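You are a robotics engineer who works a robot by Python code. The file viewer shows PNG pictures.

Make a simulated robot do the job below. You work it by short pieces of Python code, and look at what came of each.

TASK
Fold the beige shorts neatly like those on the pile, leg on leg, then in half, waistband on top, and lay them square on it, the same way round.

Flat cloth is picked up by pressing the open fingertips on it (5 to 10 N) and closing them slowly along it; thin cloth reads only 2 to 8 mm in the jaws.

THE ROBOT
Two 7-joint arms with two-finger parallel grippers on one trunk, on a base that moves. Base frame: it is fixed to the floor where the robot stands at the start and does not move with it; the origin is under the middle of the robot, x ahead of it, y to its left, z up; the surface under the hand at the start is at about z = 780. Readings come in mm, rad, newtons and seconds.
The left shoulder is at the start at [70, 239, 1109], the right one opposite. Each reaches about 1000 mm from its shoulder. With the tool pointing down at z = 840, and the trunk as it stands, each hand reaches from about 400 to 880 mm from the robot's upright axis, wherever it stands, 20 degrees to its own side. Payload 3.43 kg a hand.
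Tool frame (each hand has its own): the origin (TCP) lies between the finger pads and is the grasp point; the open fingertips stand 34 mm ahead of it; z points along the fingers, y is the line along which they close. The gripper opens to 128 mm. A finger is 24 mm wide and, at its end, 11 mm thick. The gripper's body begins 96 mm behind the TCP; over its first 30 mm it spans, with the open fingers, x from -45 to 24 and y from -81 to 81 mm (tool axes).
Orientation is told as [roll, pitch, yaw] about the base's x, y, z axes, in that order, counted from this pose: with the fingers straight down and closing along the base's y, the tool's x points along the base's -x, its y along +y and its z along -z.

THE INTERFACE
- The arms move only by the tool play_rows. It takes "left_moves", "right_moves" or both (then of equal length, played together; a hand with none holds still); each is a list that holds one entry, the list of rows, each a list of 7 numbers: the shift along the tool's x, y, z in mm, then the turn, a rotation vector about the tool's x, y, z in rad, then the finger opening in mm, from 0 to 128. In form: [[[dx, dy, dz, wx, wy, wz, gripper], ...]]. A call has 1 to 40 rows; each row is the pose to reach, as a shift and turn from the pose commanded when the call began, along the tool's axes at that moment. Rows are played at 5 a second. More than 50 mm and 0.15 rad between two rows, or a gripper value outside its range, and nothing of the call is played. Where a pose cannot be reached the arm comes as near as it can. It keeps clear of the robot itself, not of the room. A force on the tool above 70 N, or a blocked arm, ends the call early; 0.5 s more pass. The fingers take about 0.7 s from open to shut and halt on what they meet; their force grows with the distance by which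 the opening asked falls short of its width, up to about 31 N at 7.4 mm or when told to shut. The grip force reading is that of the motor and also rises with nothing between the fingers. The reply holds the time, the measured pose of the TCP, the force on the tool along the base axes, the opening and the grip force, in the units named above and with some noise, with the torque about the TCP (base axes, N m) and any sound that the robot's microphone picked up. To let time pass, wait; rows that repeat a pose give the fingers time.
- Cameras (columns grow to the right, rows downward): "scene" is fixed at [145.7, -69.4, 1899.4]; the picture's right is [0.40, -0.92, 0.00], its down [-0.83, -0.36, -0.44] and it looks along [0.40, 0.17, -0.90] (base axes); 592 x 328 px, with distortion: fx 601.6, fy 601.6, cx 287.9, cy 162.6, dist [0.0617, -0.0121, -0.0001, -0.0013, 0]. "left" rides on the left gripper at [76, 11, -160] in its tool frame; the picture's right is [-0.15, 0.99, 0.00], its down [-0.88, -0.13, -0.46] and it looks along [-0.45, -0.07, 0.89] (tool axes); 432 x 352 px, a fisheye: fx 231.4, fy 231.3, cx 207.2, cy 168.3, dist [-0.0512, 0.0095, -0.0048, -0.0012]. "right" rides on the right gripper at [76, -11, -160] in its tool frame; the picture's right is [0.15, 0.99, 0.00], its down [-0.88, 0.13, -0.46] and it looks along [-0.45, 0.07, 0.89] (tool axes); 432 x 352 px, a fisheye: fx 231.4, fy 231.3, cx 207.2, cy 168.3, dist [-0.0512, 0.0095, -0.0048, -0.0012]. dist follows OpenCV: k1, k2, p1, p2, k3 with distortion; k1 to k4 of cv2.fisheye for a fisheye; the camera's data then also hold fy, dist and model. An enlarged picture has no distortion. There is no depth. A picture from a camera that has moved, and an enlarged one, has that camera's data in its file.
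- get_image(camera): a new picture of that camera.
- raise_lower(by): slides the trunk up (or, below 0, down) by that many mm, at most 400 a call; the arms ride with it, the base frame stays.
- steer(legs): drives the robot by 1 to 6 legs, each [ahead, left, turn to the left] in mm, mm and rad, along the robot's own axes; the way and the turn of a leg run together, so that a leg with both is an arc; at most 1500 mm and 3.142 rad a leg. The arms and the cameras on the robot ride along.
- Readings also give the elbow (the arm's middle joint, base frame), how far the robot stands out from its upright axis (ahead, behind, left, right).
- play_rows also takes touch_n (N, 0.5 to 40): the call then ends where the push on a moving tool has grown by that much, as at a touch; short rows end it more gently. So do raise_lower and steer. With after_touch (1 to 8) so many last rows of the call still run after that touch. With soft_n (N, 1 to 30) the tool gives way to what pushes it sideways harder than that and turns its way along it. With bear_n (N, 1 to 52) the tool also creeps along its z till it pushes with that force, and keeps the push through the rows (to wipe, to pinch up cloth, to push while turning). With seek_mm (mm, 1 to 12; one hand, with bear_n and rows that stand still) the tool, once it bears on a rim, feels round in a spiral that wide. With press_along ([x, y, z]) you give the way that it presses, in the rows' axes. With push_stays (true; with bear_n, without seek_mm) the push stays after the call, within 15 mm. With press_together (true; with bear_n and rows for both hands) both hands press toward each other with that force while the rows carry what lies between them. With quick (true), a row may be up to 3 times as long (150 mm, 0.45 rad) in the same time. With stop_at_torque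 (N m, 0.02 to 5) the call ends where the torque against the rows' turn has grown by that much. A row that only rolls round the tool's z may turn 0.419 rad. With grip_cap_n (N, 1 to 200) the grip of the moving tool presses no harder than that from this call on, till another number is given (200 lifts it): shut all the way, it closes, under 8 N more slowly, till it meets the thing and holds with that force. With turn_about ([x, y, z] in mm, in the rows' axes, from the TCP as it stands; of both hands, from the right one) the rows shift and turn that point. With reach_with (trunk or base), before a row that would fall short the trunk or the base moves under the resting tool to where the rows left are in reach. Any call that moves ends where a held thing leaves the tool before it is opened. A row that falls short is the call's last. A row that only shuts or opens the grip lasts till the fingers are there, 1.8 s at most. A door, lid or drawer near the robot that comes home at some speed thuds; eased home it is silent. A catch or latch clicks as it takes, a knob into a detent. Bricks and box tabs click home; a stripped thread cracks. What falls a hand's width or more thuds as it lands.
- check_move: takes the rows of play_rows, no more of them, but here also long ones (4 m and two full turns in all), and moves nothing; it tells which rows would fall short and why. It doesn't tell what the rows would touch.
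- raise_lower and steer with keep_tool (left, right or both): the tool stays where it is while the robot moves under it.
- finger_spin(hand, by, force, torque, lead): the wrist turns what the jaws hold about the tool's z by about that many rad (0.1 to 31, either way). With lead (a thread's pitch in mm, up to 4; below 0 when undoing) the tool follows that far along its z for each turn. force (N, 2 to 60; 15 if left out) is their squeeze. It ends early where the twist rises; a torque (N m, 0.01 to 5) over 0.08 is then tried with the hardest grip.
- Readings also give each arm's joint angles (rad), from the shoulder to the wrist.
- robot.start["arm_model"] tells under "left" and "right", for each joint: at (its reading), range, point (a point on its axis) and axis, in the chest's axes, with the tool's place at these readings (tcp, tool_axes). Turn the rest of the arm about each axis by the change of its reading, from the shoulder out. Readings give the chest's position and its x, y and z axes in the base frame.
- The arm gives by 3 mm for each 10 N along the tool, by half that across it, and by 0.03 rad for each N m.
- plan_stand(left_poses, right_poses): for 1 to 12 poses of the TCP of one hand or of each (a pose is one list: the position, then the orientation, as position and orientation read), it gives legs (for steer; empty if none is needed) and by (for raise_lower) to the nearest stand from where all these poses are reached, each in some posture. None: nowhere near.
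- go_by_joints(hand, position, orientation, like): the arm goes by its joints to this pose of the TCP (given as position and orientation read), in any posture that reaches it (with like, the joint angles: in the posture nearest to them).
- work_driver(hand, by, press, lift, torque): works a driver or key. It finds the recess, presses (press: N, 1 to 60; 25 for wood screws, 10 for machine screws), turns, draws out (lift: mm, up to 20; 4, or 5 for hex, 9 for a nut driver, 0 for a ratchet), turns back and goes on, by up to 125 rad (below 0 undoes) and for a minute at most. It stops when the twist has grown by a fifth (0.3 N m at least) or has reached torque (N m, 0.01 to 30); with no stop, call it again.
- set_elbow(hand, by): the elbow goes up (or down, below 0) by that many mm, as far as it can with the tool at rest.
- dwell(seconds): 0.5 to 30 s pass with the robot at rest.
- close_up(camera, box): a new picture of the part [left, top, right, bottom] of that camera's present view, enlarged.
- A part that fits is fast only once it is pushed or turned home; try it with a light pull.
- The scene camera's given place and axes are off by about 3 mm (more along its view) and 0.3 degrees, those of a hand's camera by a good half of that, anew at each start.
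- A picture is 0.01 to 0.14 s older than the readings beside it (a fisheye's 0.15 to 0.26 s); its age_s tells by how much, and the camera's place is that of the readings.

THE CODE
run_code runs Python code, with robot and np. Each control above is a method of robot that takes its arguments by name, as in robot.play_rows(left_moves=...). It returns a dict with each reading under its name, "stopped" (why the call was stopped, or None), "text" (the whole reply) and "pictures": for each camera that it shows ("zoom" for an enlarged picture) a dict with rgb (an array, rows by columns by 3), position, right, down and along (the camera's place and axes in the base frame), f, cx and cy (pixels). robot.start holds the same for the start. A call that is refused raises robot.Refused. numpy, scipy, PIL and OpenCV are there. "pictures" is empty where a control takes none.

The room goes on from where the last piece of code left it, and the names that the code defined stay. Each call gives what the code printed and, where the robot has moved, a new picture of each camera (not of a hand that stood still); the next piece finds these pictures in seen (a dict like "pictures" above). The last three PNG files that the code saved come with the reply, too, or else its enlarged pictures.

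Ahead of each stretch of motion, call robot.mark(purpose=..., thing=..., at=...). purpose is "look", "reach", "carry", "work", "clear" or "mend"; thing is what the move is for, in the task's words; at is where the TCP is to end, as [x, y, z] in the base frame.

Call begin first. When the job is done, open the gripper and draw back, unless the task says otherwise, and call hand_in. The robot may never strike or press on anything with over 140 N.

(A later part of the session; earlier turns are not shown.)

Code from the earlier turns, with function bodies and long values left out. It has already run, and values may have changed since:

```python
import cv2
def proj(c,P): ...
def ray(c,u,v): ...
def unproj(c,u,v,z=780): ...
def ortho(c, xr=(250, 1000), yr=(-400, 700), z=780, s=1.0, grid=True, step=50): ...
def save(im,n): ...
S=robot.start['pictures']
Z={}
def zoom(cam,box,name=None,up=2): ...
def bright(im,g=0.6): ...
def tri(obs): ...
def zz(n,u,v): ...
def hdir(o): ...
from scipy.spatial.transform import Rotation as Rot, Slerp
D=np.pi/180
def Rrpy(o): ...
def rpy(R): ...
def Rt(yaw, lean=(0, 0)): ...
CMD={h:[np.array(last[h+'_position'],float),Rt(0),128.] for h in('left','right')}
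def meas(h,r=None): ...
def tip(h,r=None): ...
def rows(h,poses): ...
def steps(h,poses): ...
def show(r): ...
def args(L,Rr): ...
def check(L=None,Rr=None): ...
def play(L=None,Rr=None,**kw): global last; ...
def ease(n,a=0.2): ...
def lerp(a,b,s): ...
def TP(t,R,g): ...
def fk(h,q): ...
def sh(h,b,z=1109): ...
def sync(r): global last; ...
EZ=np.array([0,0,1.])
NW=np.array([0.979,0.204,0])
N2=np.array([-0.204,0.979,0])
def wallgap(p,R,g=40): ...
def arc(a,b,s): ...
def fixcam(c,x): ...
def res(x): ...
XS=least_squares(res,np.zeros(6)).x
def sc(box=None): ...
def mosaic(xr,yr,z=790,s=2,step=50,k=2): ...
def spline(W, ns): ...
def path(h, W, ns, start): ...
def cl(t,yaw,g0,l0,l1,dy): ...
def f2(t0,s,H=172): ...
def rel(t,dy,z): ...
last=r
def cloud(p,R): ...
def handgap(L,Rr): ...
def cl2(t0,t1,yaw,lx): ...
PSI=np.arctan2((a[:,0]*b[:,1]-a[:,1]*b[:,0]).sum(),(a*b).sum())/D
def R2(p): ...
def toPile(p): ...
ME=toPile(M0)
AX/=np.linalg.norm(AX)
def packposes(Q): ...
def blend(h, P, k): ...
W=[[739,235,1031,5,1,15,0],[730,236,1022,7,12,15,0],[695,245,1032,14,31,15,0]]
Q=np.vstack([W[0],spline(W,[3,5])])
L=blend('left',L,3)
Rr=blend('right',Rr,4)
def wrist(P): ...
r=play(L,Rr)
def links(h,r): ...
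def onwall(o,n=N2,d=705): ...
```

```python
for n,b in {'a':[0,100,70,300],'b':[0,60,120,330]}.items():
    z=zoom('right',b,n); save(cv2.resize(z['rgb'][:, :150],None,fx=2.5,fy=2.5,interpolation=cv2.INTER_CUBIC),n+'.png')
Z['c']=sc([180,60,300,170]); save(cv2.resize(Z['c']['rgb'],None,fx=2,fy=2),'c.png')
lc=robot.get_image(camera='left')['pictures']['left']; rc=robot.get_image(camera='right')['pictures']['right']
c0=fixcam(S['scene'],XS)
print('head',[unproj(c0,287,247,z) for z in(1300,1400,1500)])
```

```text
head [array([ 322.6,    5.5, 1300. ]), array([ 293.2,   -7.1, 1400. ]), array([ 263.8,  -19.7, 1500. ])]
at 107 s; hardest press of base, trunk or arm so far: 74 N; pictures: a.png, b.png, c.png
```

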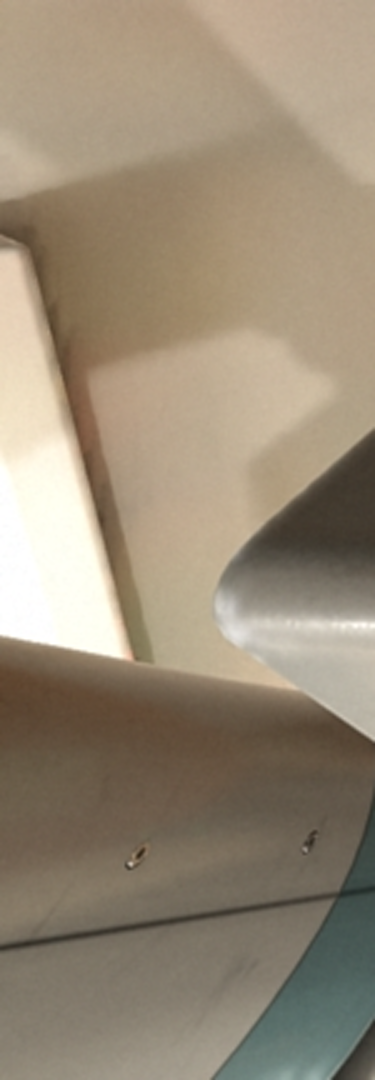

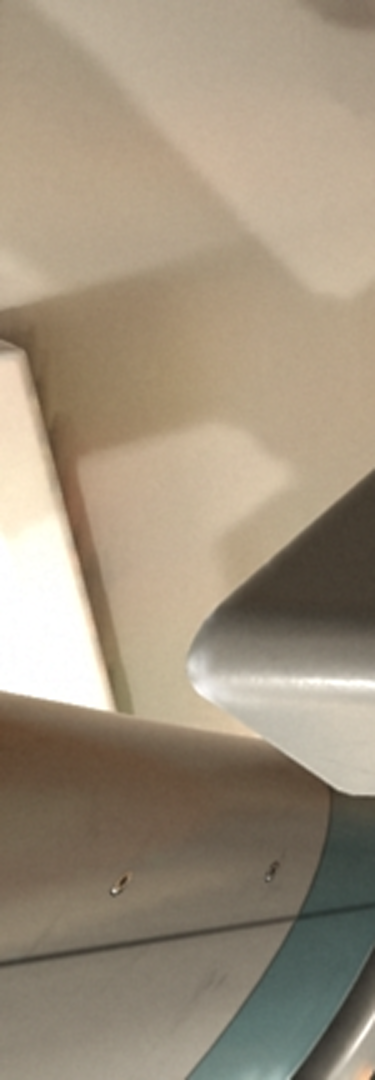

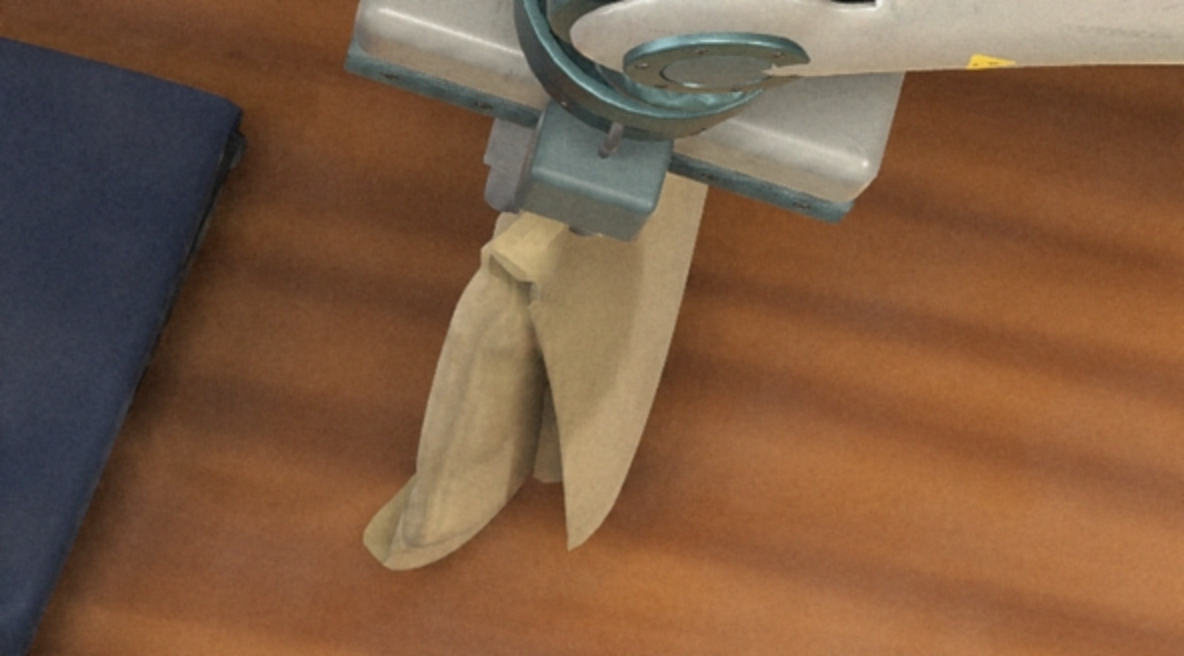

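```python
for h in('left','right'): CMD[h][0],CMD[h][1]=meas(h)
def elbow(h,w,phi):
    s=sh(h,(160,20,12.5),1107); d=np.linalg.norm(w-s); u=(w-s)/d; al=(d*d+430**2-338**2)/(2*d); ra=np.sqrt(max(0,430**2-al**2))
    e1=np.cross(EZ,u); e1/=np.linalg.norm(e1); e2=np.cross(u,e1)
    if h=='right': e1=-e1
    return s+al*u+ra*(np.cos(phi*D)*e1+np.sin(phi*D)*e2)
HE=ME-AX*262
W=[[717,253.5,1022,11,17,15,0],[696,266,1014,14,16,15,0],[600,292,1020,32,21,15,0],[480,330,1030,63,28,15,0],[432,425,1032,86,28,15,0],[*HE,1030,PSI,28,15,0]]
Q=np.vstack([W[0],spline(W,[3,5,6,5,5])]); L,Rr=packposes(Q); QL=Q[-1]
L=blend('left',L,4); Rr=blend('right',Rr,4)
for a,b in list(zip(L,Rr)):
    w=wrist(a); e=elbow('left',w,31); print('Lw',w,'back',round(1012-NW@w),'side',round(700-N2@w),'| Le',e,'side',round(700-N2@e),'| Rw',wrist(b),round(1012-NW@wrist(b)))
print(min(handgap(L,Rr))); check(L,Rr)
```

```text
Lw [ 820.5  202.9 1276.7] back 167 side 669 | Le [ 538.9  388.8 1296.4] side 429 | Rw [ 563.1  150.5 1269.1] 430
Lw [ 814.6  209.1 1274. ] back 172 side 661 | Le [ 535.   397.5 1298.2] side 420 | Rw [ 558.2  154.3 1266.5] 434
Lw [ 807.3  215.3 1272.8] back 178 side 654 | Le [ 530.   406.6 1301.1] side 410 | Rw [ 552.2  156.6 1265.4] 439
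Lw [ 797.   221.4 1272.5] back 187 side 646 | Le [ 523.4  417.1 1305.4] side 398 | Rw [ 544.4  155.7 1265.3] 447
Lw [ 782.7  229.1 1272.4] back 199 side 635 | Le [ 514.   430.6 1311.1] side 383 | Rw [ 534.2  149.3 1265.2] 459
Lw [ 766.4  237.6 1272. ] back 213 side 624 | Le [ 503.2  444.8 1317. ] side 367 | Rw [ 524.2  140.9 1264.9] 470
Lw [ 749.9  247.2 1271.6] back 227 side 611 | Le [ 491.4  459.1 1322.5] side 351 | Rw [ 515.8  132.7 1264.5] 480
Lw [ 734.3  258.2 1271.1] back 240 side 597 | Le [ 479.4  472.8 1327.3] side 335 | Rw [ 509.7  126.5 1264. ] 487
Lw [ 719.2  269.9 1270.5] back 253 side 582 | Le [ 466.7  486.2 1331.6] side 319 | Rw [ 505.8  121.  1263.5] 492
Lw [ 703.3  282.7 1269.7] back 266 side 567 | Le [ 452.8  499.8 1335.8] side 303 | Rw [ 504.1  115.7 1262.6] 495
Lw [ 687.1  297.5 1268.7] back 279 side 549 | Le [ 437.3  513.8 1339.6] side 286 | Rw [ 504.6  112.7 1261.7] 495
Lw [ 670.9  314.7 1267.8] back 291 side 529 | Le [ 419.9  528.2 1343.1] side 269 | Rw [ 507.   113.5 1260.8] 493
Lw [ 654.8  334.4 1267.3] back 303 side 506 | Le [ 400.5  542.6 1346.3] side 251 | Rw [ 510.6  118.9 1260.3] 488
Lw [ 639.3  356.6 1267.5] back 313 side 481 | Le [ 379.3  556.4 1349.2] side 233 | Rw [ 514.8  129.2 1260.5] 482
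Lw [ 623.6  383.5 1268.1] back 323 side 452 | Le [ 354.7  570.5 1351.8] side 214 | Rw [ 519.6  146.  1261.1] 474
Lw [ 607.2  415.7 1268.6] back 333 side 417 | Le [ 326.8  584.2 1353.6] side 195 | Rw [ 525.1  169.8 1261.7] 463
Lw [ 591.4  449.9 1269.1] back 341 side 380 | Le [ 298.7  595.9 1354.3] side 178 | Rw [ 530.9  197.8 1262.1] 452
Lw [ 577.8  482.9 1269.4] back 348 side 345 | Le [ 274.1  604.6 1354. ] side 164 | Rw [ 536.7  226.9 1262.4] 440
Lw [ 568.3  511.7 1269.5] back 351 side 315 | Le [ 255.9  610.5 1352.6] side 155 | Rw [ 542.5  253.8 1262.5] 429
Lw [ 561.4  537.2 1269.4] back 353 side 289 | Le [ 242.7  614.9 1350.6] side 148 | Rw [ 548.1  278.3 1262.4] 419
Lw [ 555.1  561.9 1269.1] back 354 side 263 | Le [ 231.4  618.6 1348.2] side 142 | Rw [ 553.1  302.7 1262.2] 409
Lw [ 549.7  585.8 1268.7] back 354 side 239 | Le [ 222.4  622.  1345.3] side 136 | Rw [ 557.4  326.6 1261.8] 400
Lw [ 545.5  608.4 1268.2] back 354 side 216 | Le [ 216.1  625.  1342. ] side 132 | Rw [ 560.8  349.7 1261.2] 392
Lw [ 543.1  629.8 1267.5] back 352 side 194 | Le [ 212.6  627.8 1338.3] side 129 | Rw [ 563.3  371.4 1260.5] 385
43
left 24 max step 30.8 mm 0.099 rad
right 24 max step 21.6 mm 0.102 rad
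every row is in reach
at 107 s; hardest press of base, trunk or arm so far: 74 N; pictures: scene
```

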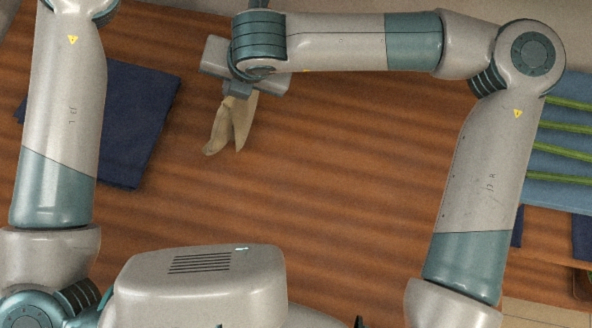

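```python
robot.mark(purpose='carry',thing='folded beige shorts to the pile',at=[685,558,858])
r=play(L,Rr); print(r['text'][-420:])
zoom('scene',[0,30,230,220],'a');zoom('left',[60,0,380,240],'b'); zoom('right',[60,0,380,240],'c')
```

```text
t 112.3 stopped None base [160.0, 18.8, 0.227] chest z 1106.2
left tcp [436.9, 614.9, 1059.9] tip [ 420.9  613.4 1029.9] rpy [28.2 -0.9 97.1] F [1.2, -1.7, -0.1] gap 7.8 gf 20.4 elbow [209.0, 665.0, 1267.0]
right tcp [452.2, 416.6, 1057.6] tip [ 435.7  423.4 1028.7] rpy [-28.2  15.1 -86.6] F [1.4, 1.0, -1.4] gap 8.1 gf 30.3 elbow [626.0, 54.0, 1144.0]
allow a turn about the tool's z of: [3.316, -3.142]
the left wrist leant on something, up to 54 N
trunk travel left (down, up): [-587.0, 353.0]
robot x, y, heading: [160.0, 18.8, 0.227]
stands out: [580.0, 300.0, 700.0, 310.0]
chest position: [162.4, 22.6, 1106.2]
chest axes: [[0.9746, 0.2239, -0.0037], [-0.2239, 0.9746, -0.0029], [0.0029, 0.0036, 1.0]]
hardest press of base, trunk or arm so far: 74 N
stops so far: 3
at 113 s; hardest press of base, trunk or arm so far: 74 N; pictures: scene, right, left, a.png, b.png, c.png
```

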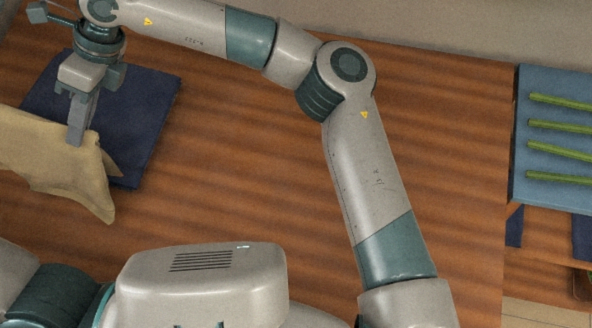

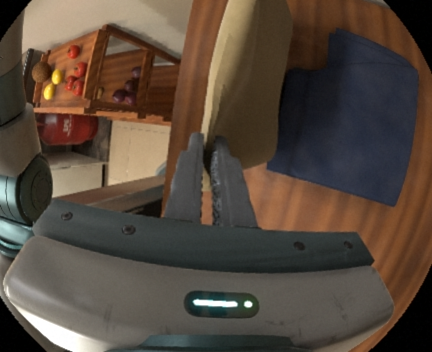

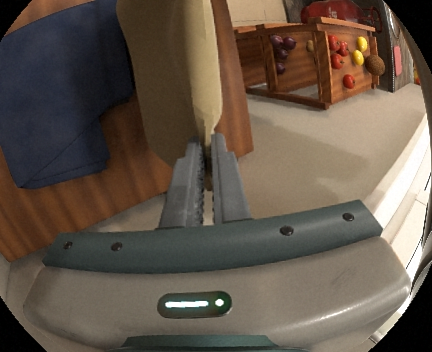

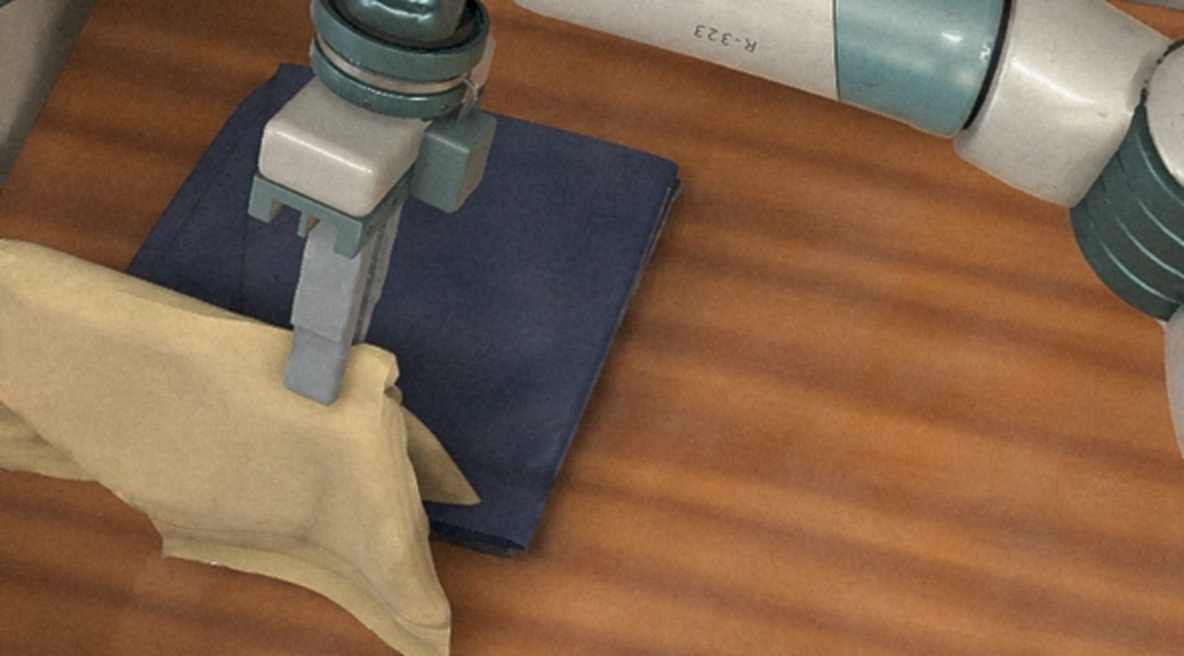

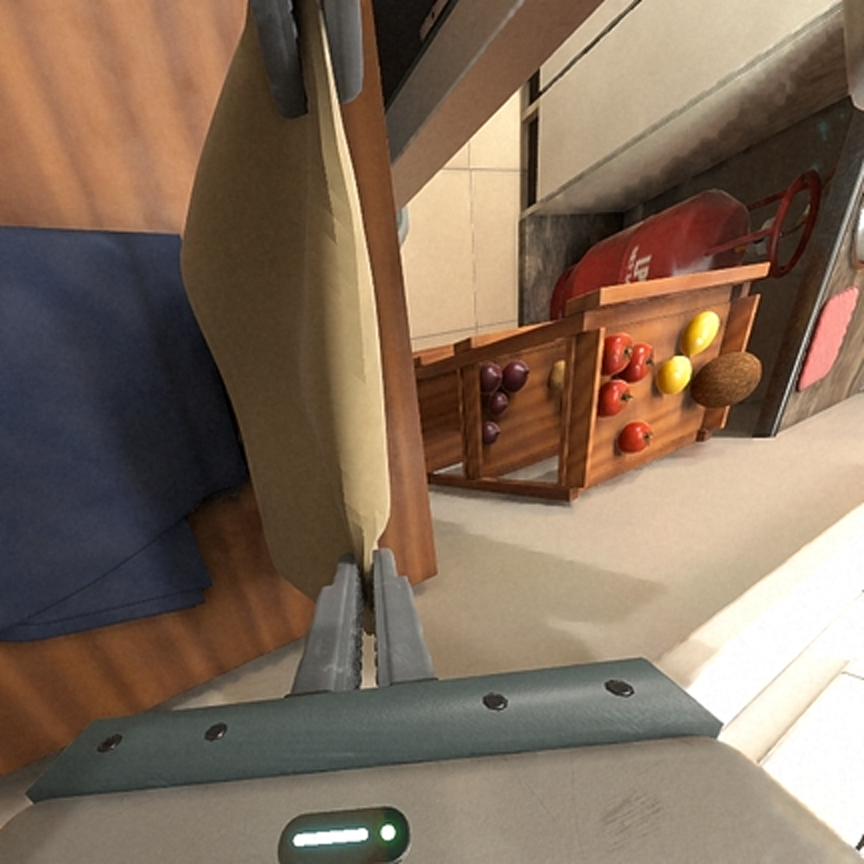

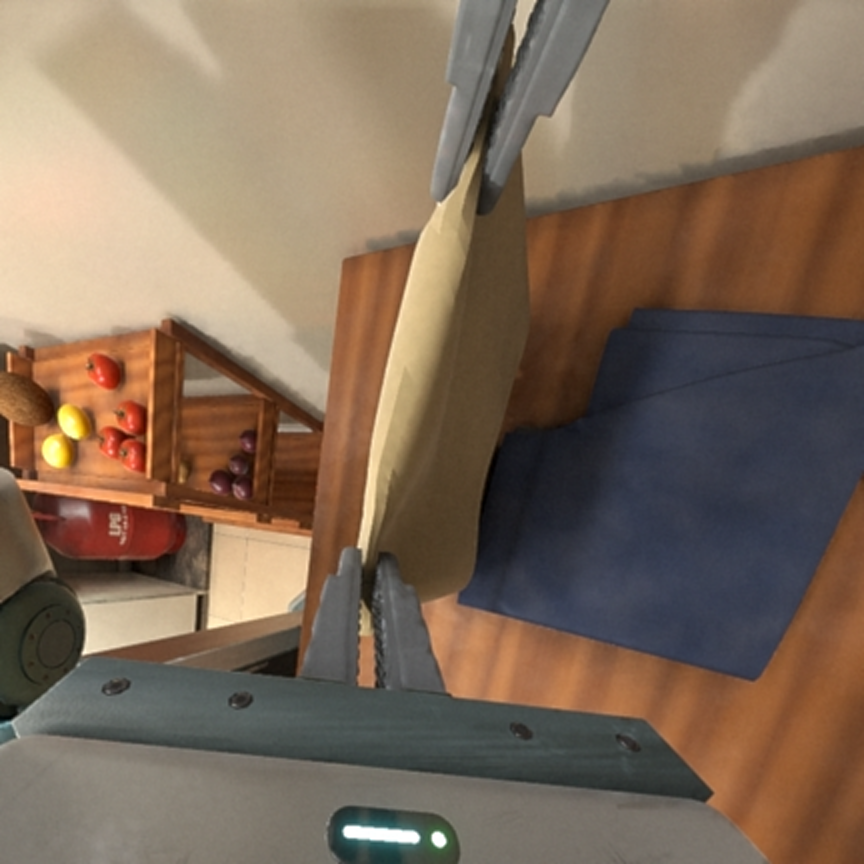

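```python
s1=sc([30,150,150,235]); Z['s']=s1; save(cv2.resize(s1['rgb'],None,fx=2,fy=2),'a.png')
zoom('right',[215,110,305,200],'b'); zoom('left',[70,60,210,200],'c')
```

```text
at 114 s; hardest press of base, trunk or arm so far: 74 N; pictures: a.png, b.png, c.png
```

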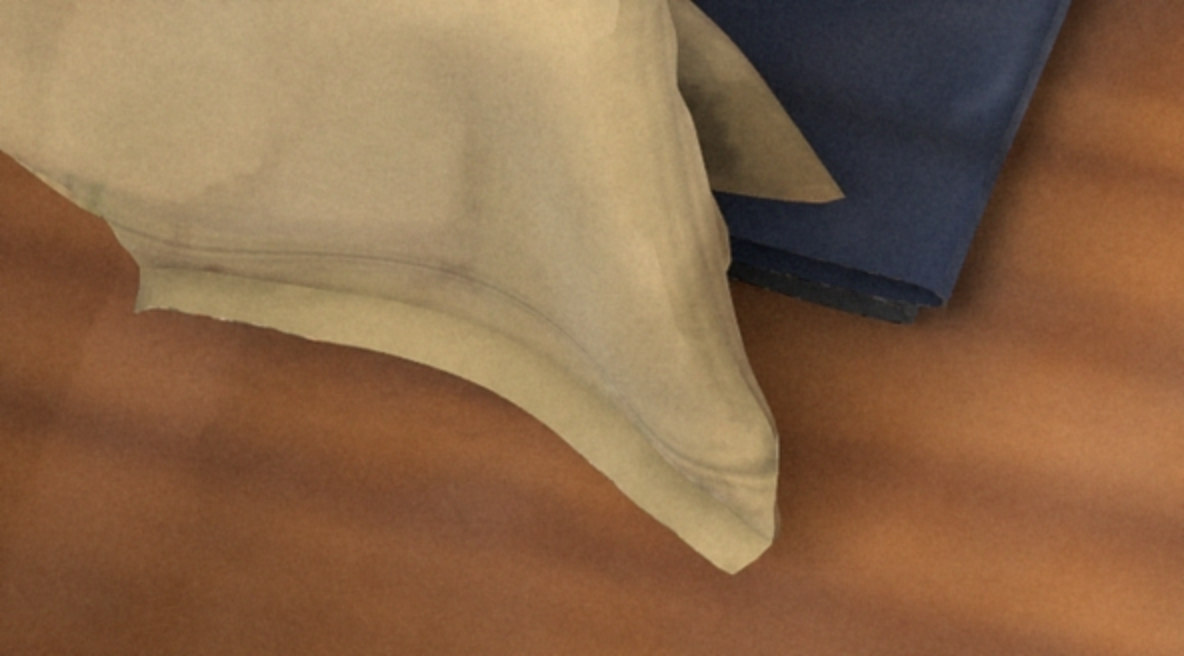

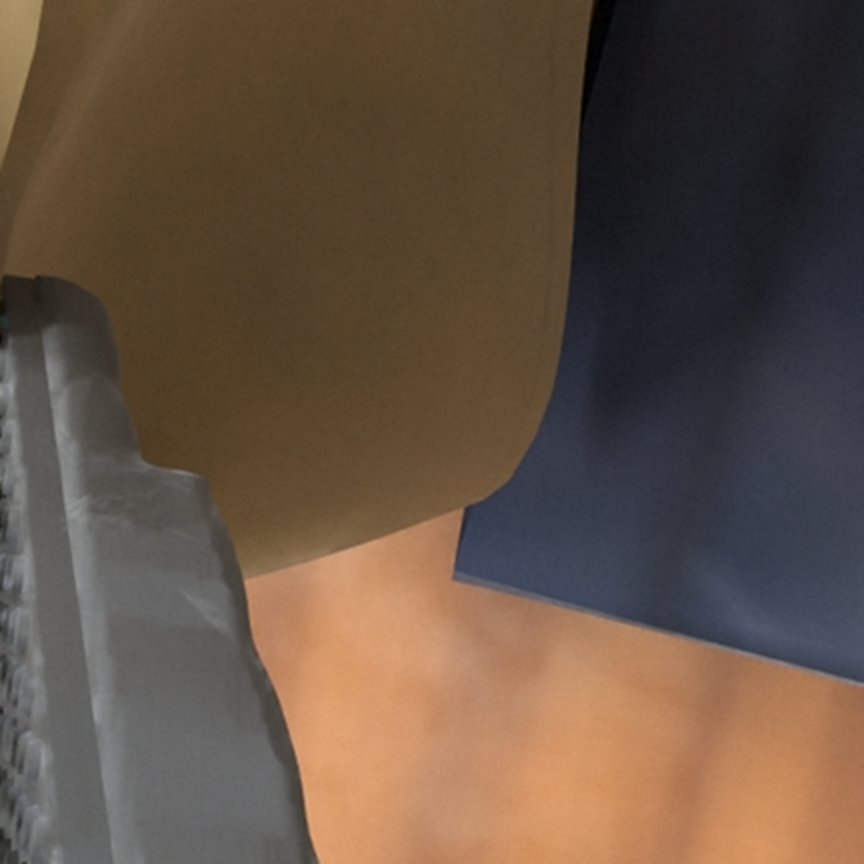

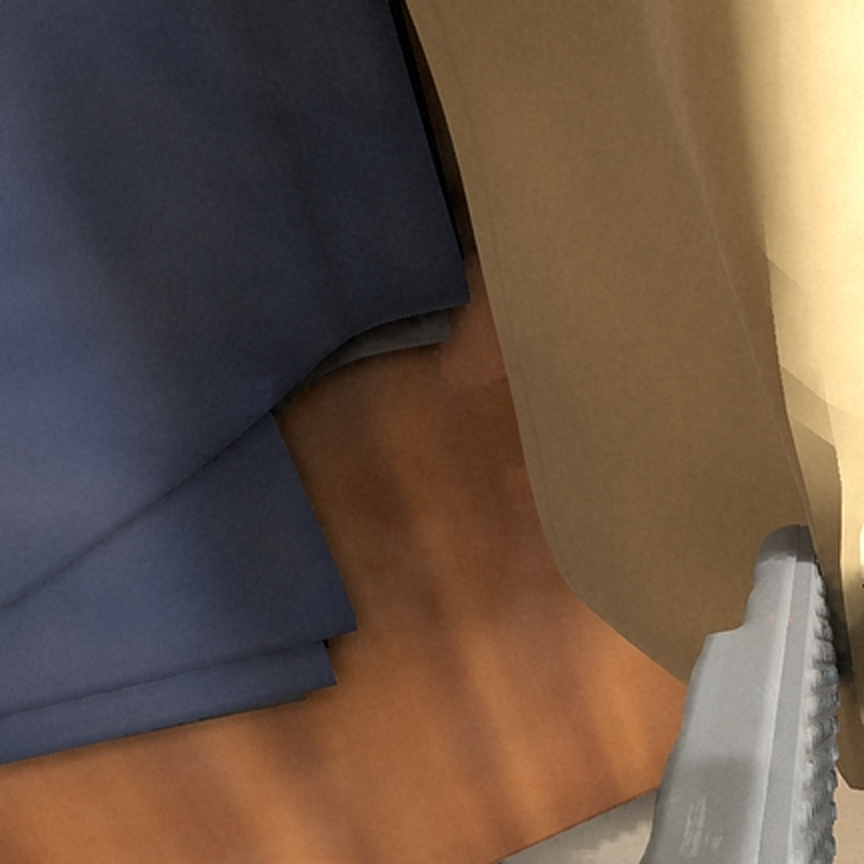

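```python
print('inner hem corner',tri([zz('s',845,198),zz('b',492,497)]))
print('pile A',tri([zz('s',947,305),zz('b',453,578)]))
for z in(800,820): print('waist corners at z',z,unproj(*zz('s',735,573),z),unproj(*zz('s',135,312),z))
print('pile B',tri([zz('p1',55,270),zz('c',468,303)]),'C',tri([zz('p5',499,493),zz('c',356,630)]),'D',tri([zz('p5',538,515),zz('c',335,685)]))
lc=robot.get_image(camera='left')['pictures']['left']; rc=robot.get_image(camera='right')['pictures']['right']
save(bright(np.hstack([ortho(lc,(400,780),(360,760),806,1.8,step=20),ortho(rc,(400,780),(360,760),806,1.8,step=20)])),'a.png')
def at(a,z,lean,side=15,g=0): return [*(ME+AX*(a-230)),z,PSI,lean,side,g]
W=[list(QL),at(-8,996,28),at(14,975,28),at(66,949,25),at(130,910,19),at(188,866,13,17),at(230,832,8,18)]
Q=np.vstack([W[0],spline(W,[3,2,3,3,3,4])]); L,Rr=packposes(Q); L=L[1:]; Rr=Rr[1:]
for a,b in zip(L,Rr):
    w=wrist(a); print('Lw',w,'back',round(1012-NW@w),'| elbow side',[round(700-N2@elbow('left',w,f)) for f in(16,5)],elbow('left',w,16),'| Rw',wrist(b),round(np.linalg.norm(wrist(b)-sh('right',(160,19,13)))))
print(min(handgap(L,Rr))); check(L,Rr)
```

```text
inner hem corner (array([469.1, 410.2, 836.2]), [1.9, 1.9])
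pile A (array([463.8, 387.3, 800.5]), [1.9, 1.9])
waist corners at z 800 [377.9 401.5 800. ] [379.1 578.9 800. ]
waist corners at z 820 [373.6 392.9 820. ] [374.8 567.2 820. ]
pile B (array([442.1, 583.1, 807.2]), [2.3, 2.3]) C (array([500.2, 686.7, 804.1]), [0.5, 0.5]) D (array([510.9, 706.8, 800.8]), [0.5, 0.5])
Lw [ 549.9  630.8 1255.8] back 345 | elbow side [94, 79] [ 213.8  663.4 1269.9] | Rw [ 570.1  372.4 1248.8] 657
Lw [ 557.9  632.  1244.5] back 337 | elbow side [94, 80] [ 222.1  665.3 1262.7] | Rw [ 578.1  373.5 1237.5] 659
Lw [ 566.8  633.3 1233.5] back 328 | elbow side [94, 81] [ 231.2  666.8 1255.4] | Rw [ 587.   374.8 1226.5] 662
Lw [ 576.7  634.7 1222.6] back 318 | elbow side [95, 82] [ 241.3  667.9 1248.1] | Rw [ 597.   376.3 1215.7] 667
Lw [ 588.6  636.4 1212.5] back 306 | elbow side [98, 85] [ 253.3  668.2 1240.7] | Rw [ 608.8  378.  1205.5] 672
Lw [ 601.6  638.3 1204.8] back 293 | elbow side [101, 89] [ 266.1  667.4 1234.5] | Rw [ 621.8  379.8 1197.9] 679
Lw [ 614.4  640.3 1199.2] back 280 | elbow side [105, 94] [ 278.8  665.8 1229.4] | Rw [ 634.8  381.6 1192.2] 687
Lw [ 627.5  642.4 1192.8] back 267 | elbow side [110, 99] [ 291.6  663.9 1223.7] | Rw [ 647.9  383.5 1185.7] 694
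Lw [ 640.6  644.6 1184.4] back 253 | elbow side [114, 105] [ 304.6  661.7 1216.9] | Rw [ 661.1  385.3 1177.3] 702
Lw [ 653.1  646.7 1174.8] back 241 | elbow side [119, 110] [ 317.1  659.3 1209.3] | Rw [ 673.8  387.1 1167.7] 710
Lw [ 664.8  648.7 1164.4] back 229 | elbow side [124, 116] [ 328.9  656.8 1201.4] | Rw [ 685.6  388.9 1157.2] 717
Lw [ 676.2  650.7 1152.3] back 217 | elbow side [129, 121] [ 340.6  654.  1192.5] | Rw [ 697.3  388.6 1144.6] 723
Lw [ 686.9  652.6 1139.3] back 206 | elbow side [135, 127] [ 351.7  650.9 1183. ] | Rw [ 708.5  386.3 1130.4] 727
Lw [ 695.2  654.1 1128.1] back 198 | elbow side [139, 132] [ 360.5  648.2 1175. ] | Rw [ 717.2  384.6 1118.3] 731
Lw [ 701.5  655.2 1119.1] back 192 | elbow side [143, 136] [ 367.2  645.9 1168.5] | Rw [ 723.7  384.  1108.8] 734
Lw [ 707.   656.2 1110.9] back 186 | elbow side [146, 140] [ 373.2  643.7 1162.6] | Rw [ 729.4  383.5 1100.1] 737
Lw [ 711.2  657.  1103.8] back 182 | elbow side [149, 143] [ 377.8  641.9 1157.7] | Rw [ 733.9  383.2 1092.7] 740
Lw [ 713.7  657.5 1098.4] back 179 | elbow side [150, 145] [ 380.8  640.8 1153.9] | Rw [ 736.5  383.2 1087.1] 742
43
left 18 max step 24.7 mm 0.037 rad
right 18 max step 24.7 mm 0.040 rad
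every row is in reach
at 114 s; hardest press of base, trunk or arm so far: 74 N; pictures: scene, a.png
```

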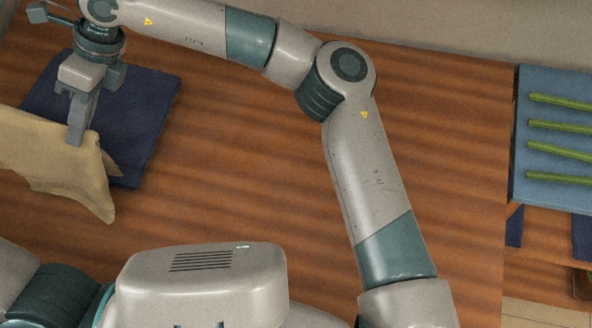

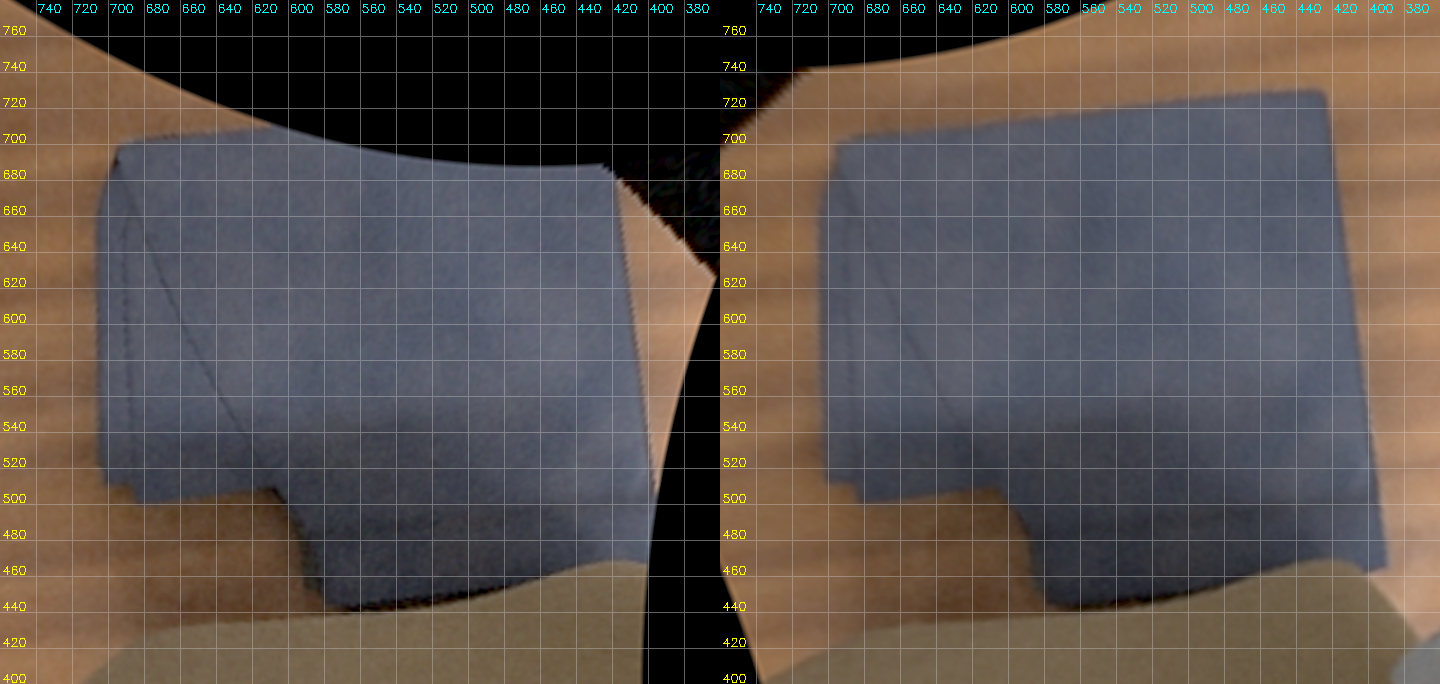

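```python
r=robot.set_elbow(hand='left',by=55); last=r; print(r['left_elbow'],r['stands out'],r['stopped'],meas('left')[0]-CMD['left'][0])
if not r['stopped']:
    W=[list(QL),at(-8,997,28),at(45,972,26),at(110,930,21),at(175,878,14,17),at(230,832,8,18)]
    Q=np.vstack([W[0],spline(W,[3,3,3,3,5])]); L,Rr=packposes(Q); L=L[1:]; Rr=Rr[1:]; QL=Q[-1]
    r=play(L,Rr); print(r['text'][-330:])
    zoom('scene',[0,30,230,220],'a');zoom('left',[60,0,432,240],'b'); zoom('right',[0,0,330,240],'c')
```

```text
[209.0, 662.0, 1273.0] [580.0, 300.0, 700.0, 310.0] None [ 0.   0.1 -0.2]
t 118.9 stopped None base [159.9, 18.9, 0.227] chest z 1107.2
left tcp [680.2, 653.0, 864.1] tip [675.1 652.7 830.5] rpy [ 8.6 -0.5 97.3] F [-1.1, -4.8, 2.5] gap 7.8 gf 21.1 elbow [381.0, 638.0, 1171.0]
right tcp [696.9, 450.7, 866.6] tip [691.  460.7 834.6] rpy [ -8.2  18.2 -84.1] F [-1.4, 3.6, 0.9] gap 8.1 gf 30.5 elbow [623.0, 59.0, 1078.0]
6, -2.618]
trunk travel left (down, up): [-587.0, 353.0]
robot x, y, heading: [159.9, 18.9, 0.227]
stands out: [740.0, 300.0, 640.0, 310.0]
chest position: [162.9, 22.2, 1107.2]
chest axes: [[0.9746, 0.224, -0.004], [-0.224, 0.9746, -0.0025], [0.0034, 0.0033, 1.0]]
hardest press of base, trunk or arm so far: 74 N
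stops so far: 3
at 119 s; hardest press of base, trunk or arm so far: 74 N; pictures: scene, right, left, a.png, b.png, c.png
```

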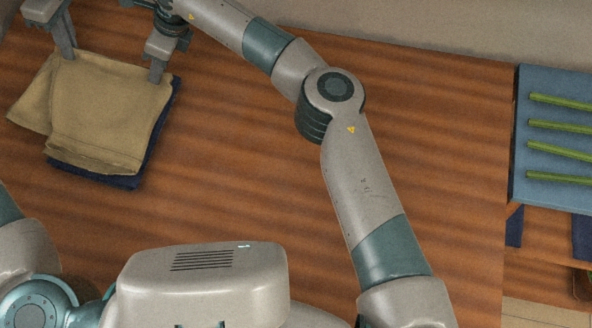

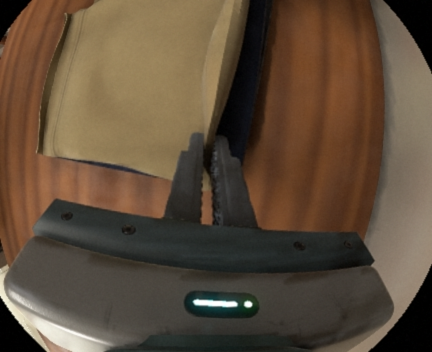

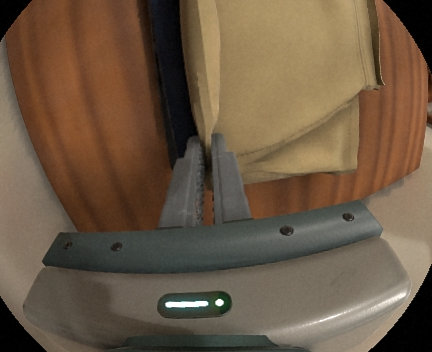

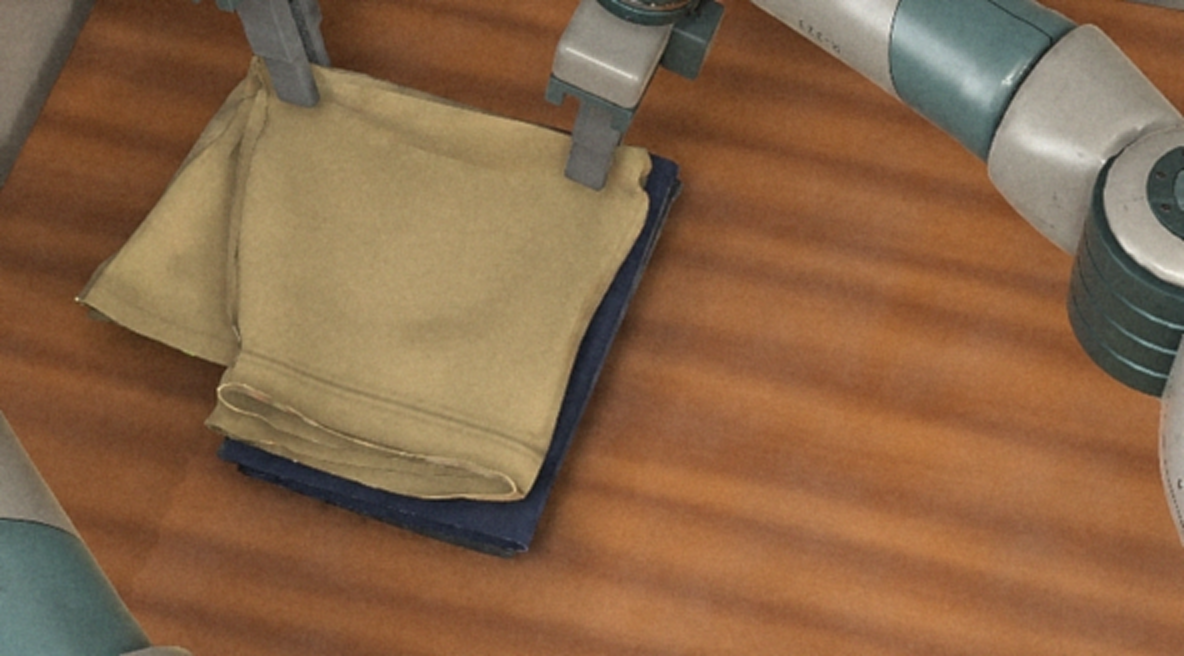

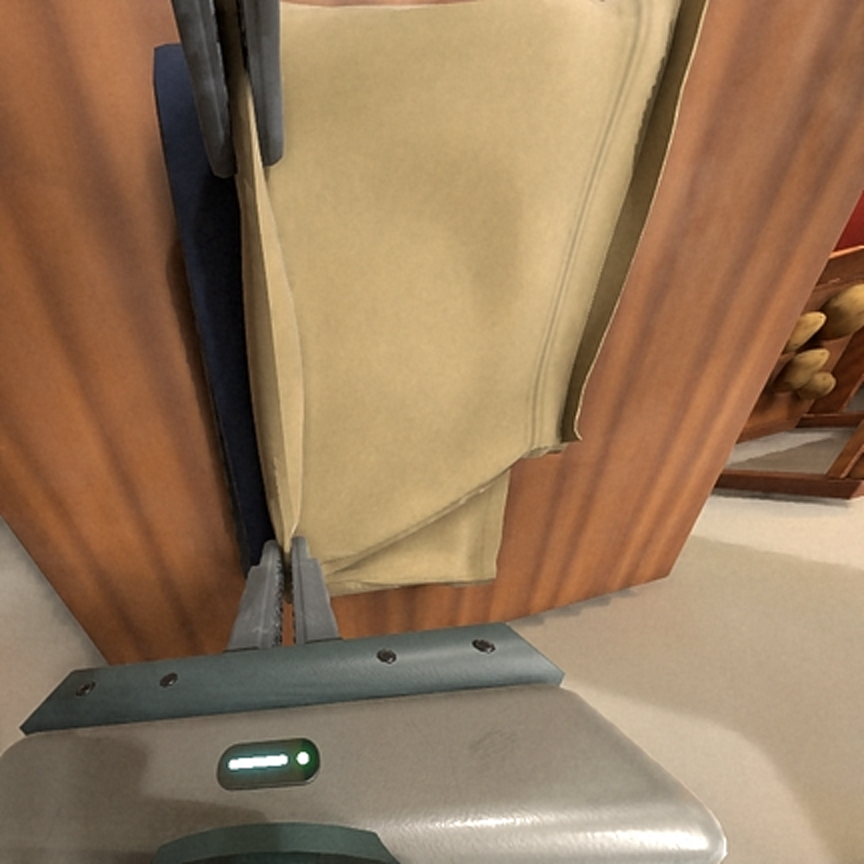

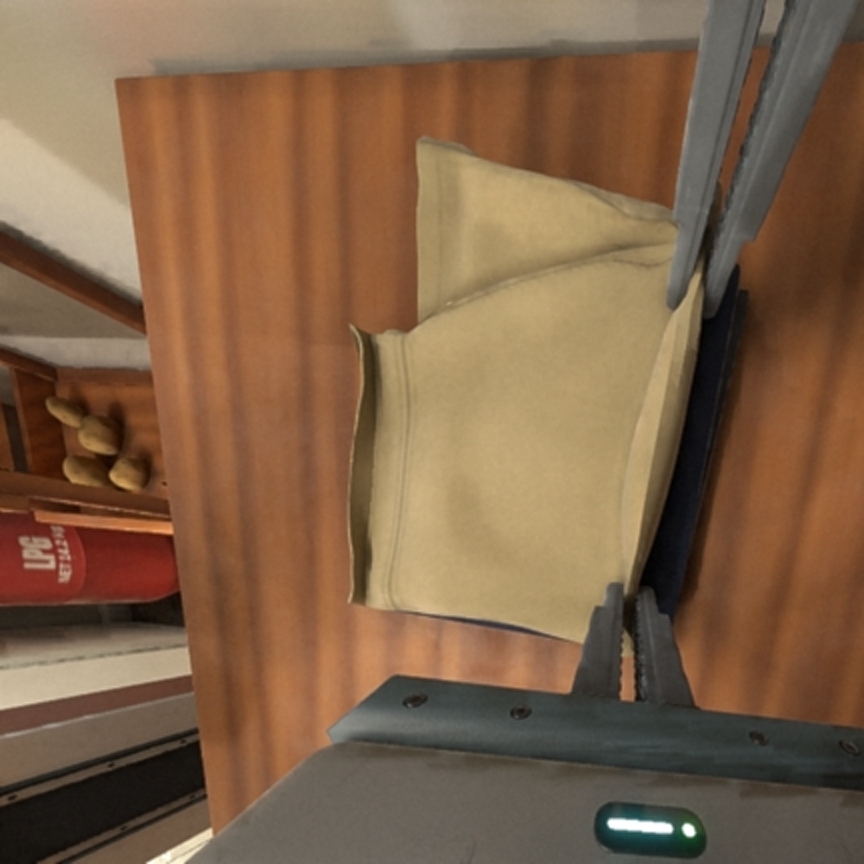

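```python
PO=np.array([[464,389],[443,585],[484,590],[509,608],[501,688],[511,707],[660,706],[701,692],[730,424],[464,389]])
def over(im,xr,yr,s):
    im=im.copy(); pts=np.c_[(yr[1]-PO[:,1])*s,(xr[1]-PO[:,0])*s].astype(np.int32); cv2.polylines(im,[pts],False,(255,0,0),1); return im
xr,yr=(410,770),(360,750)
def views(z=818):
    lc=robot.get_image(camera='left')['pictures']['left']; rc=robot.get_image(camera='right')['pictures']['right']
    save(over(mosaic(xr,yr,z,2.5,20),xr,yr,2.5),'a.png')
    save(np.hstack([over(ortho(c,xr,yr,z,1.8,step=20),xr,yr,1.8) for c in(lc,rc)]),'b.png')
views()
```

```text
at 119 s; hardest press of base, trunk or arm so far: 74 N; pictures: a.png, b.png
```

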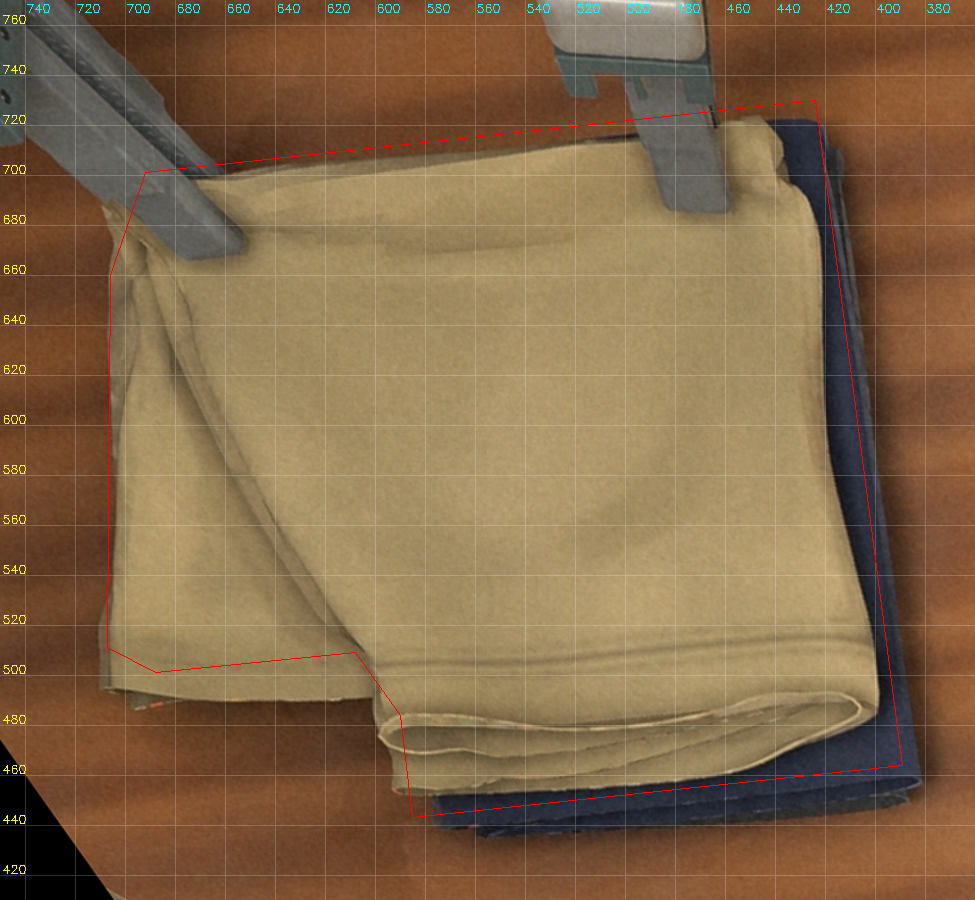

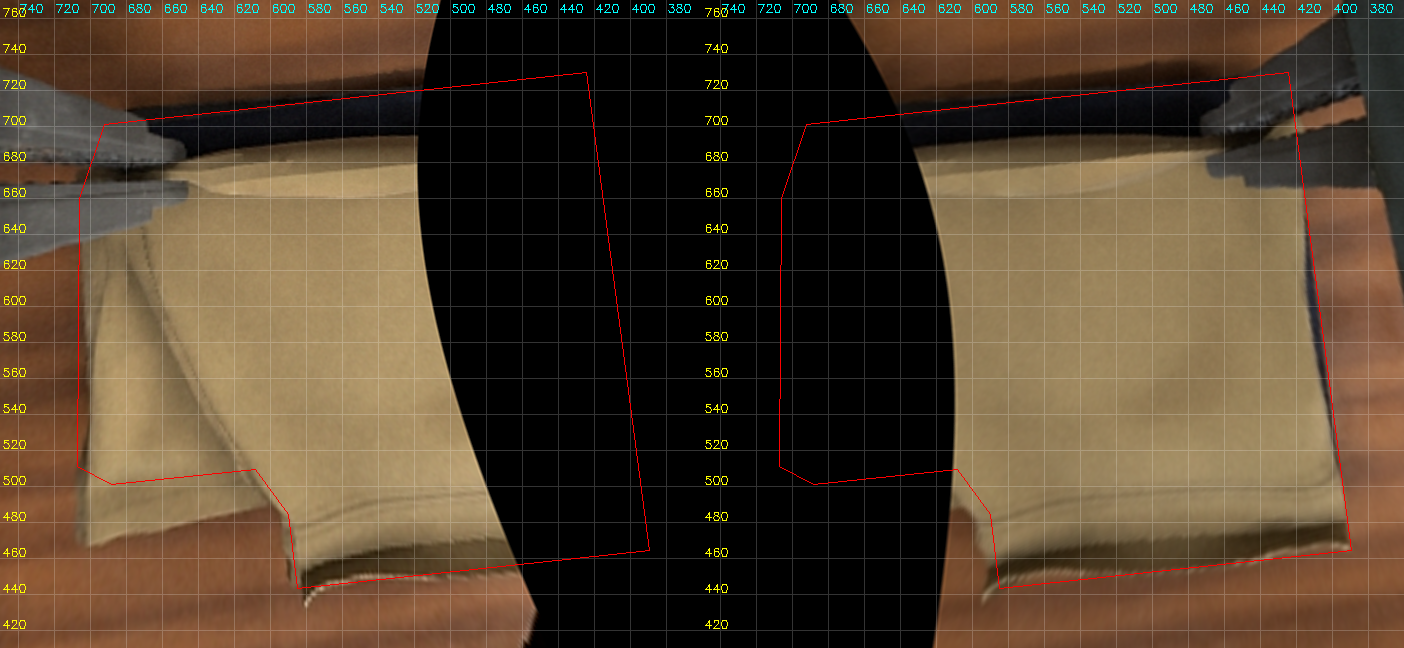

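```python
robot.mark(purpose='clear',thing='folded beige shorts on the pile',at=[705,560,915])
for h in('left','right'): CMD[h][0],CMD[h][1]=meas(h)
W=[at(230,832.5,8,18,8),at(240,831,6,18,30),at(256,833,2,18,64),at(254,850,1,18,66),at(246,886,0,18,66)]
Q=np.vstack([W[0],spline(W,[2,2,1,3])]); L,Rr=packposes(Q); QL=Q[-1]
L=blend('left',L,6); Rr=blend('right',Rr,6)
r=play(L,Rr); views(822)
zoom('scene',[0,30,230,200],'c')
```

```text
t 122.2 stopped None base [160.0, 18.9, 0.227] chest z 1106.6
left tcp [691.5, 655.7, 919.8] tip [691.9 655.7 885.8] rpy [-0.6  0.1 97.8] F [-0.1, 0.6, -0.9] gap 67.0 gf 0.0 elbow [348.0, 650.0, 1194.0]
right tcp [707.5, 450.7, 919.7] tip [706.7 461.  887.3] rpy [  1.   17.7 -82.3] F [0.0, -0.5, -0.2] gap 67.0 gf 0.0 elbow [633.0, 47.0, 1117.0]
at 122 s; hardest press of base, trunk or arm so far: 74 N; pictures: scene, right, left, a.png, b.png, c.png
```

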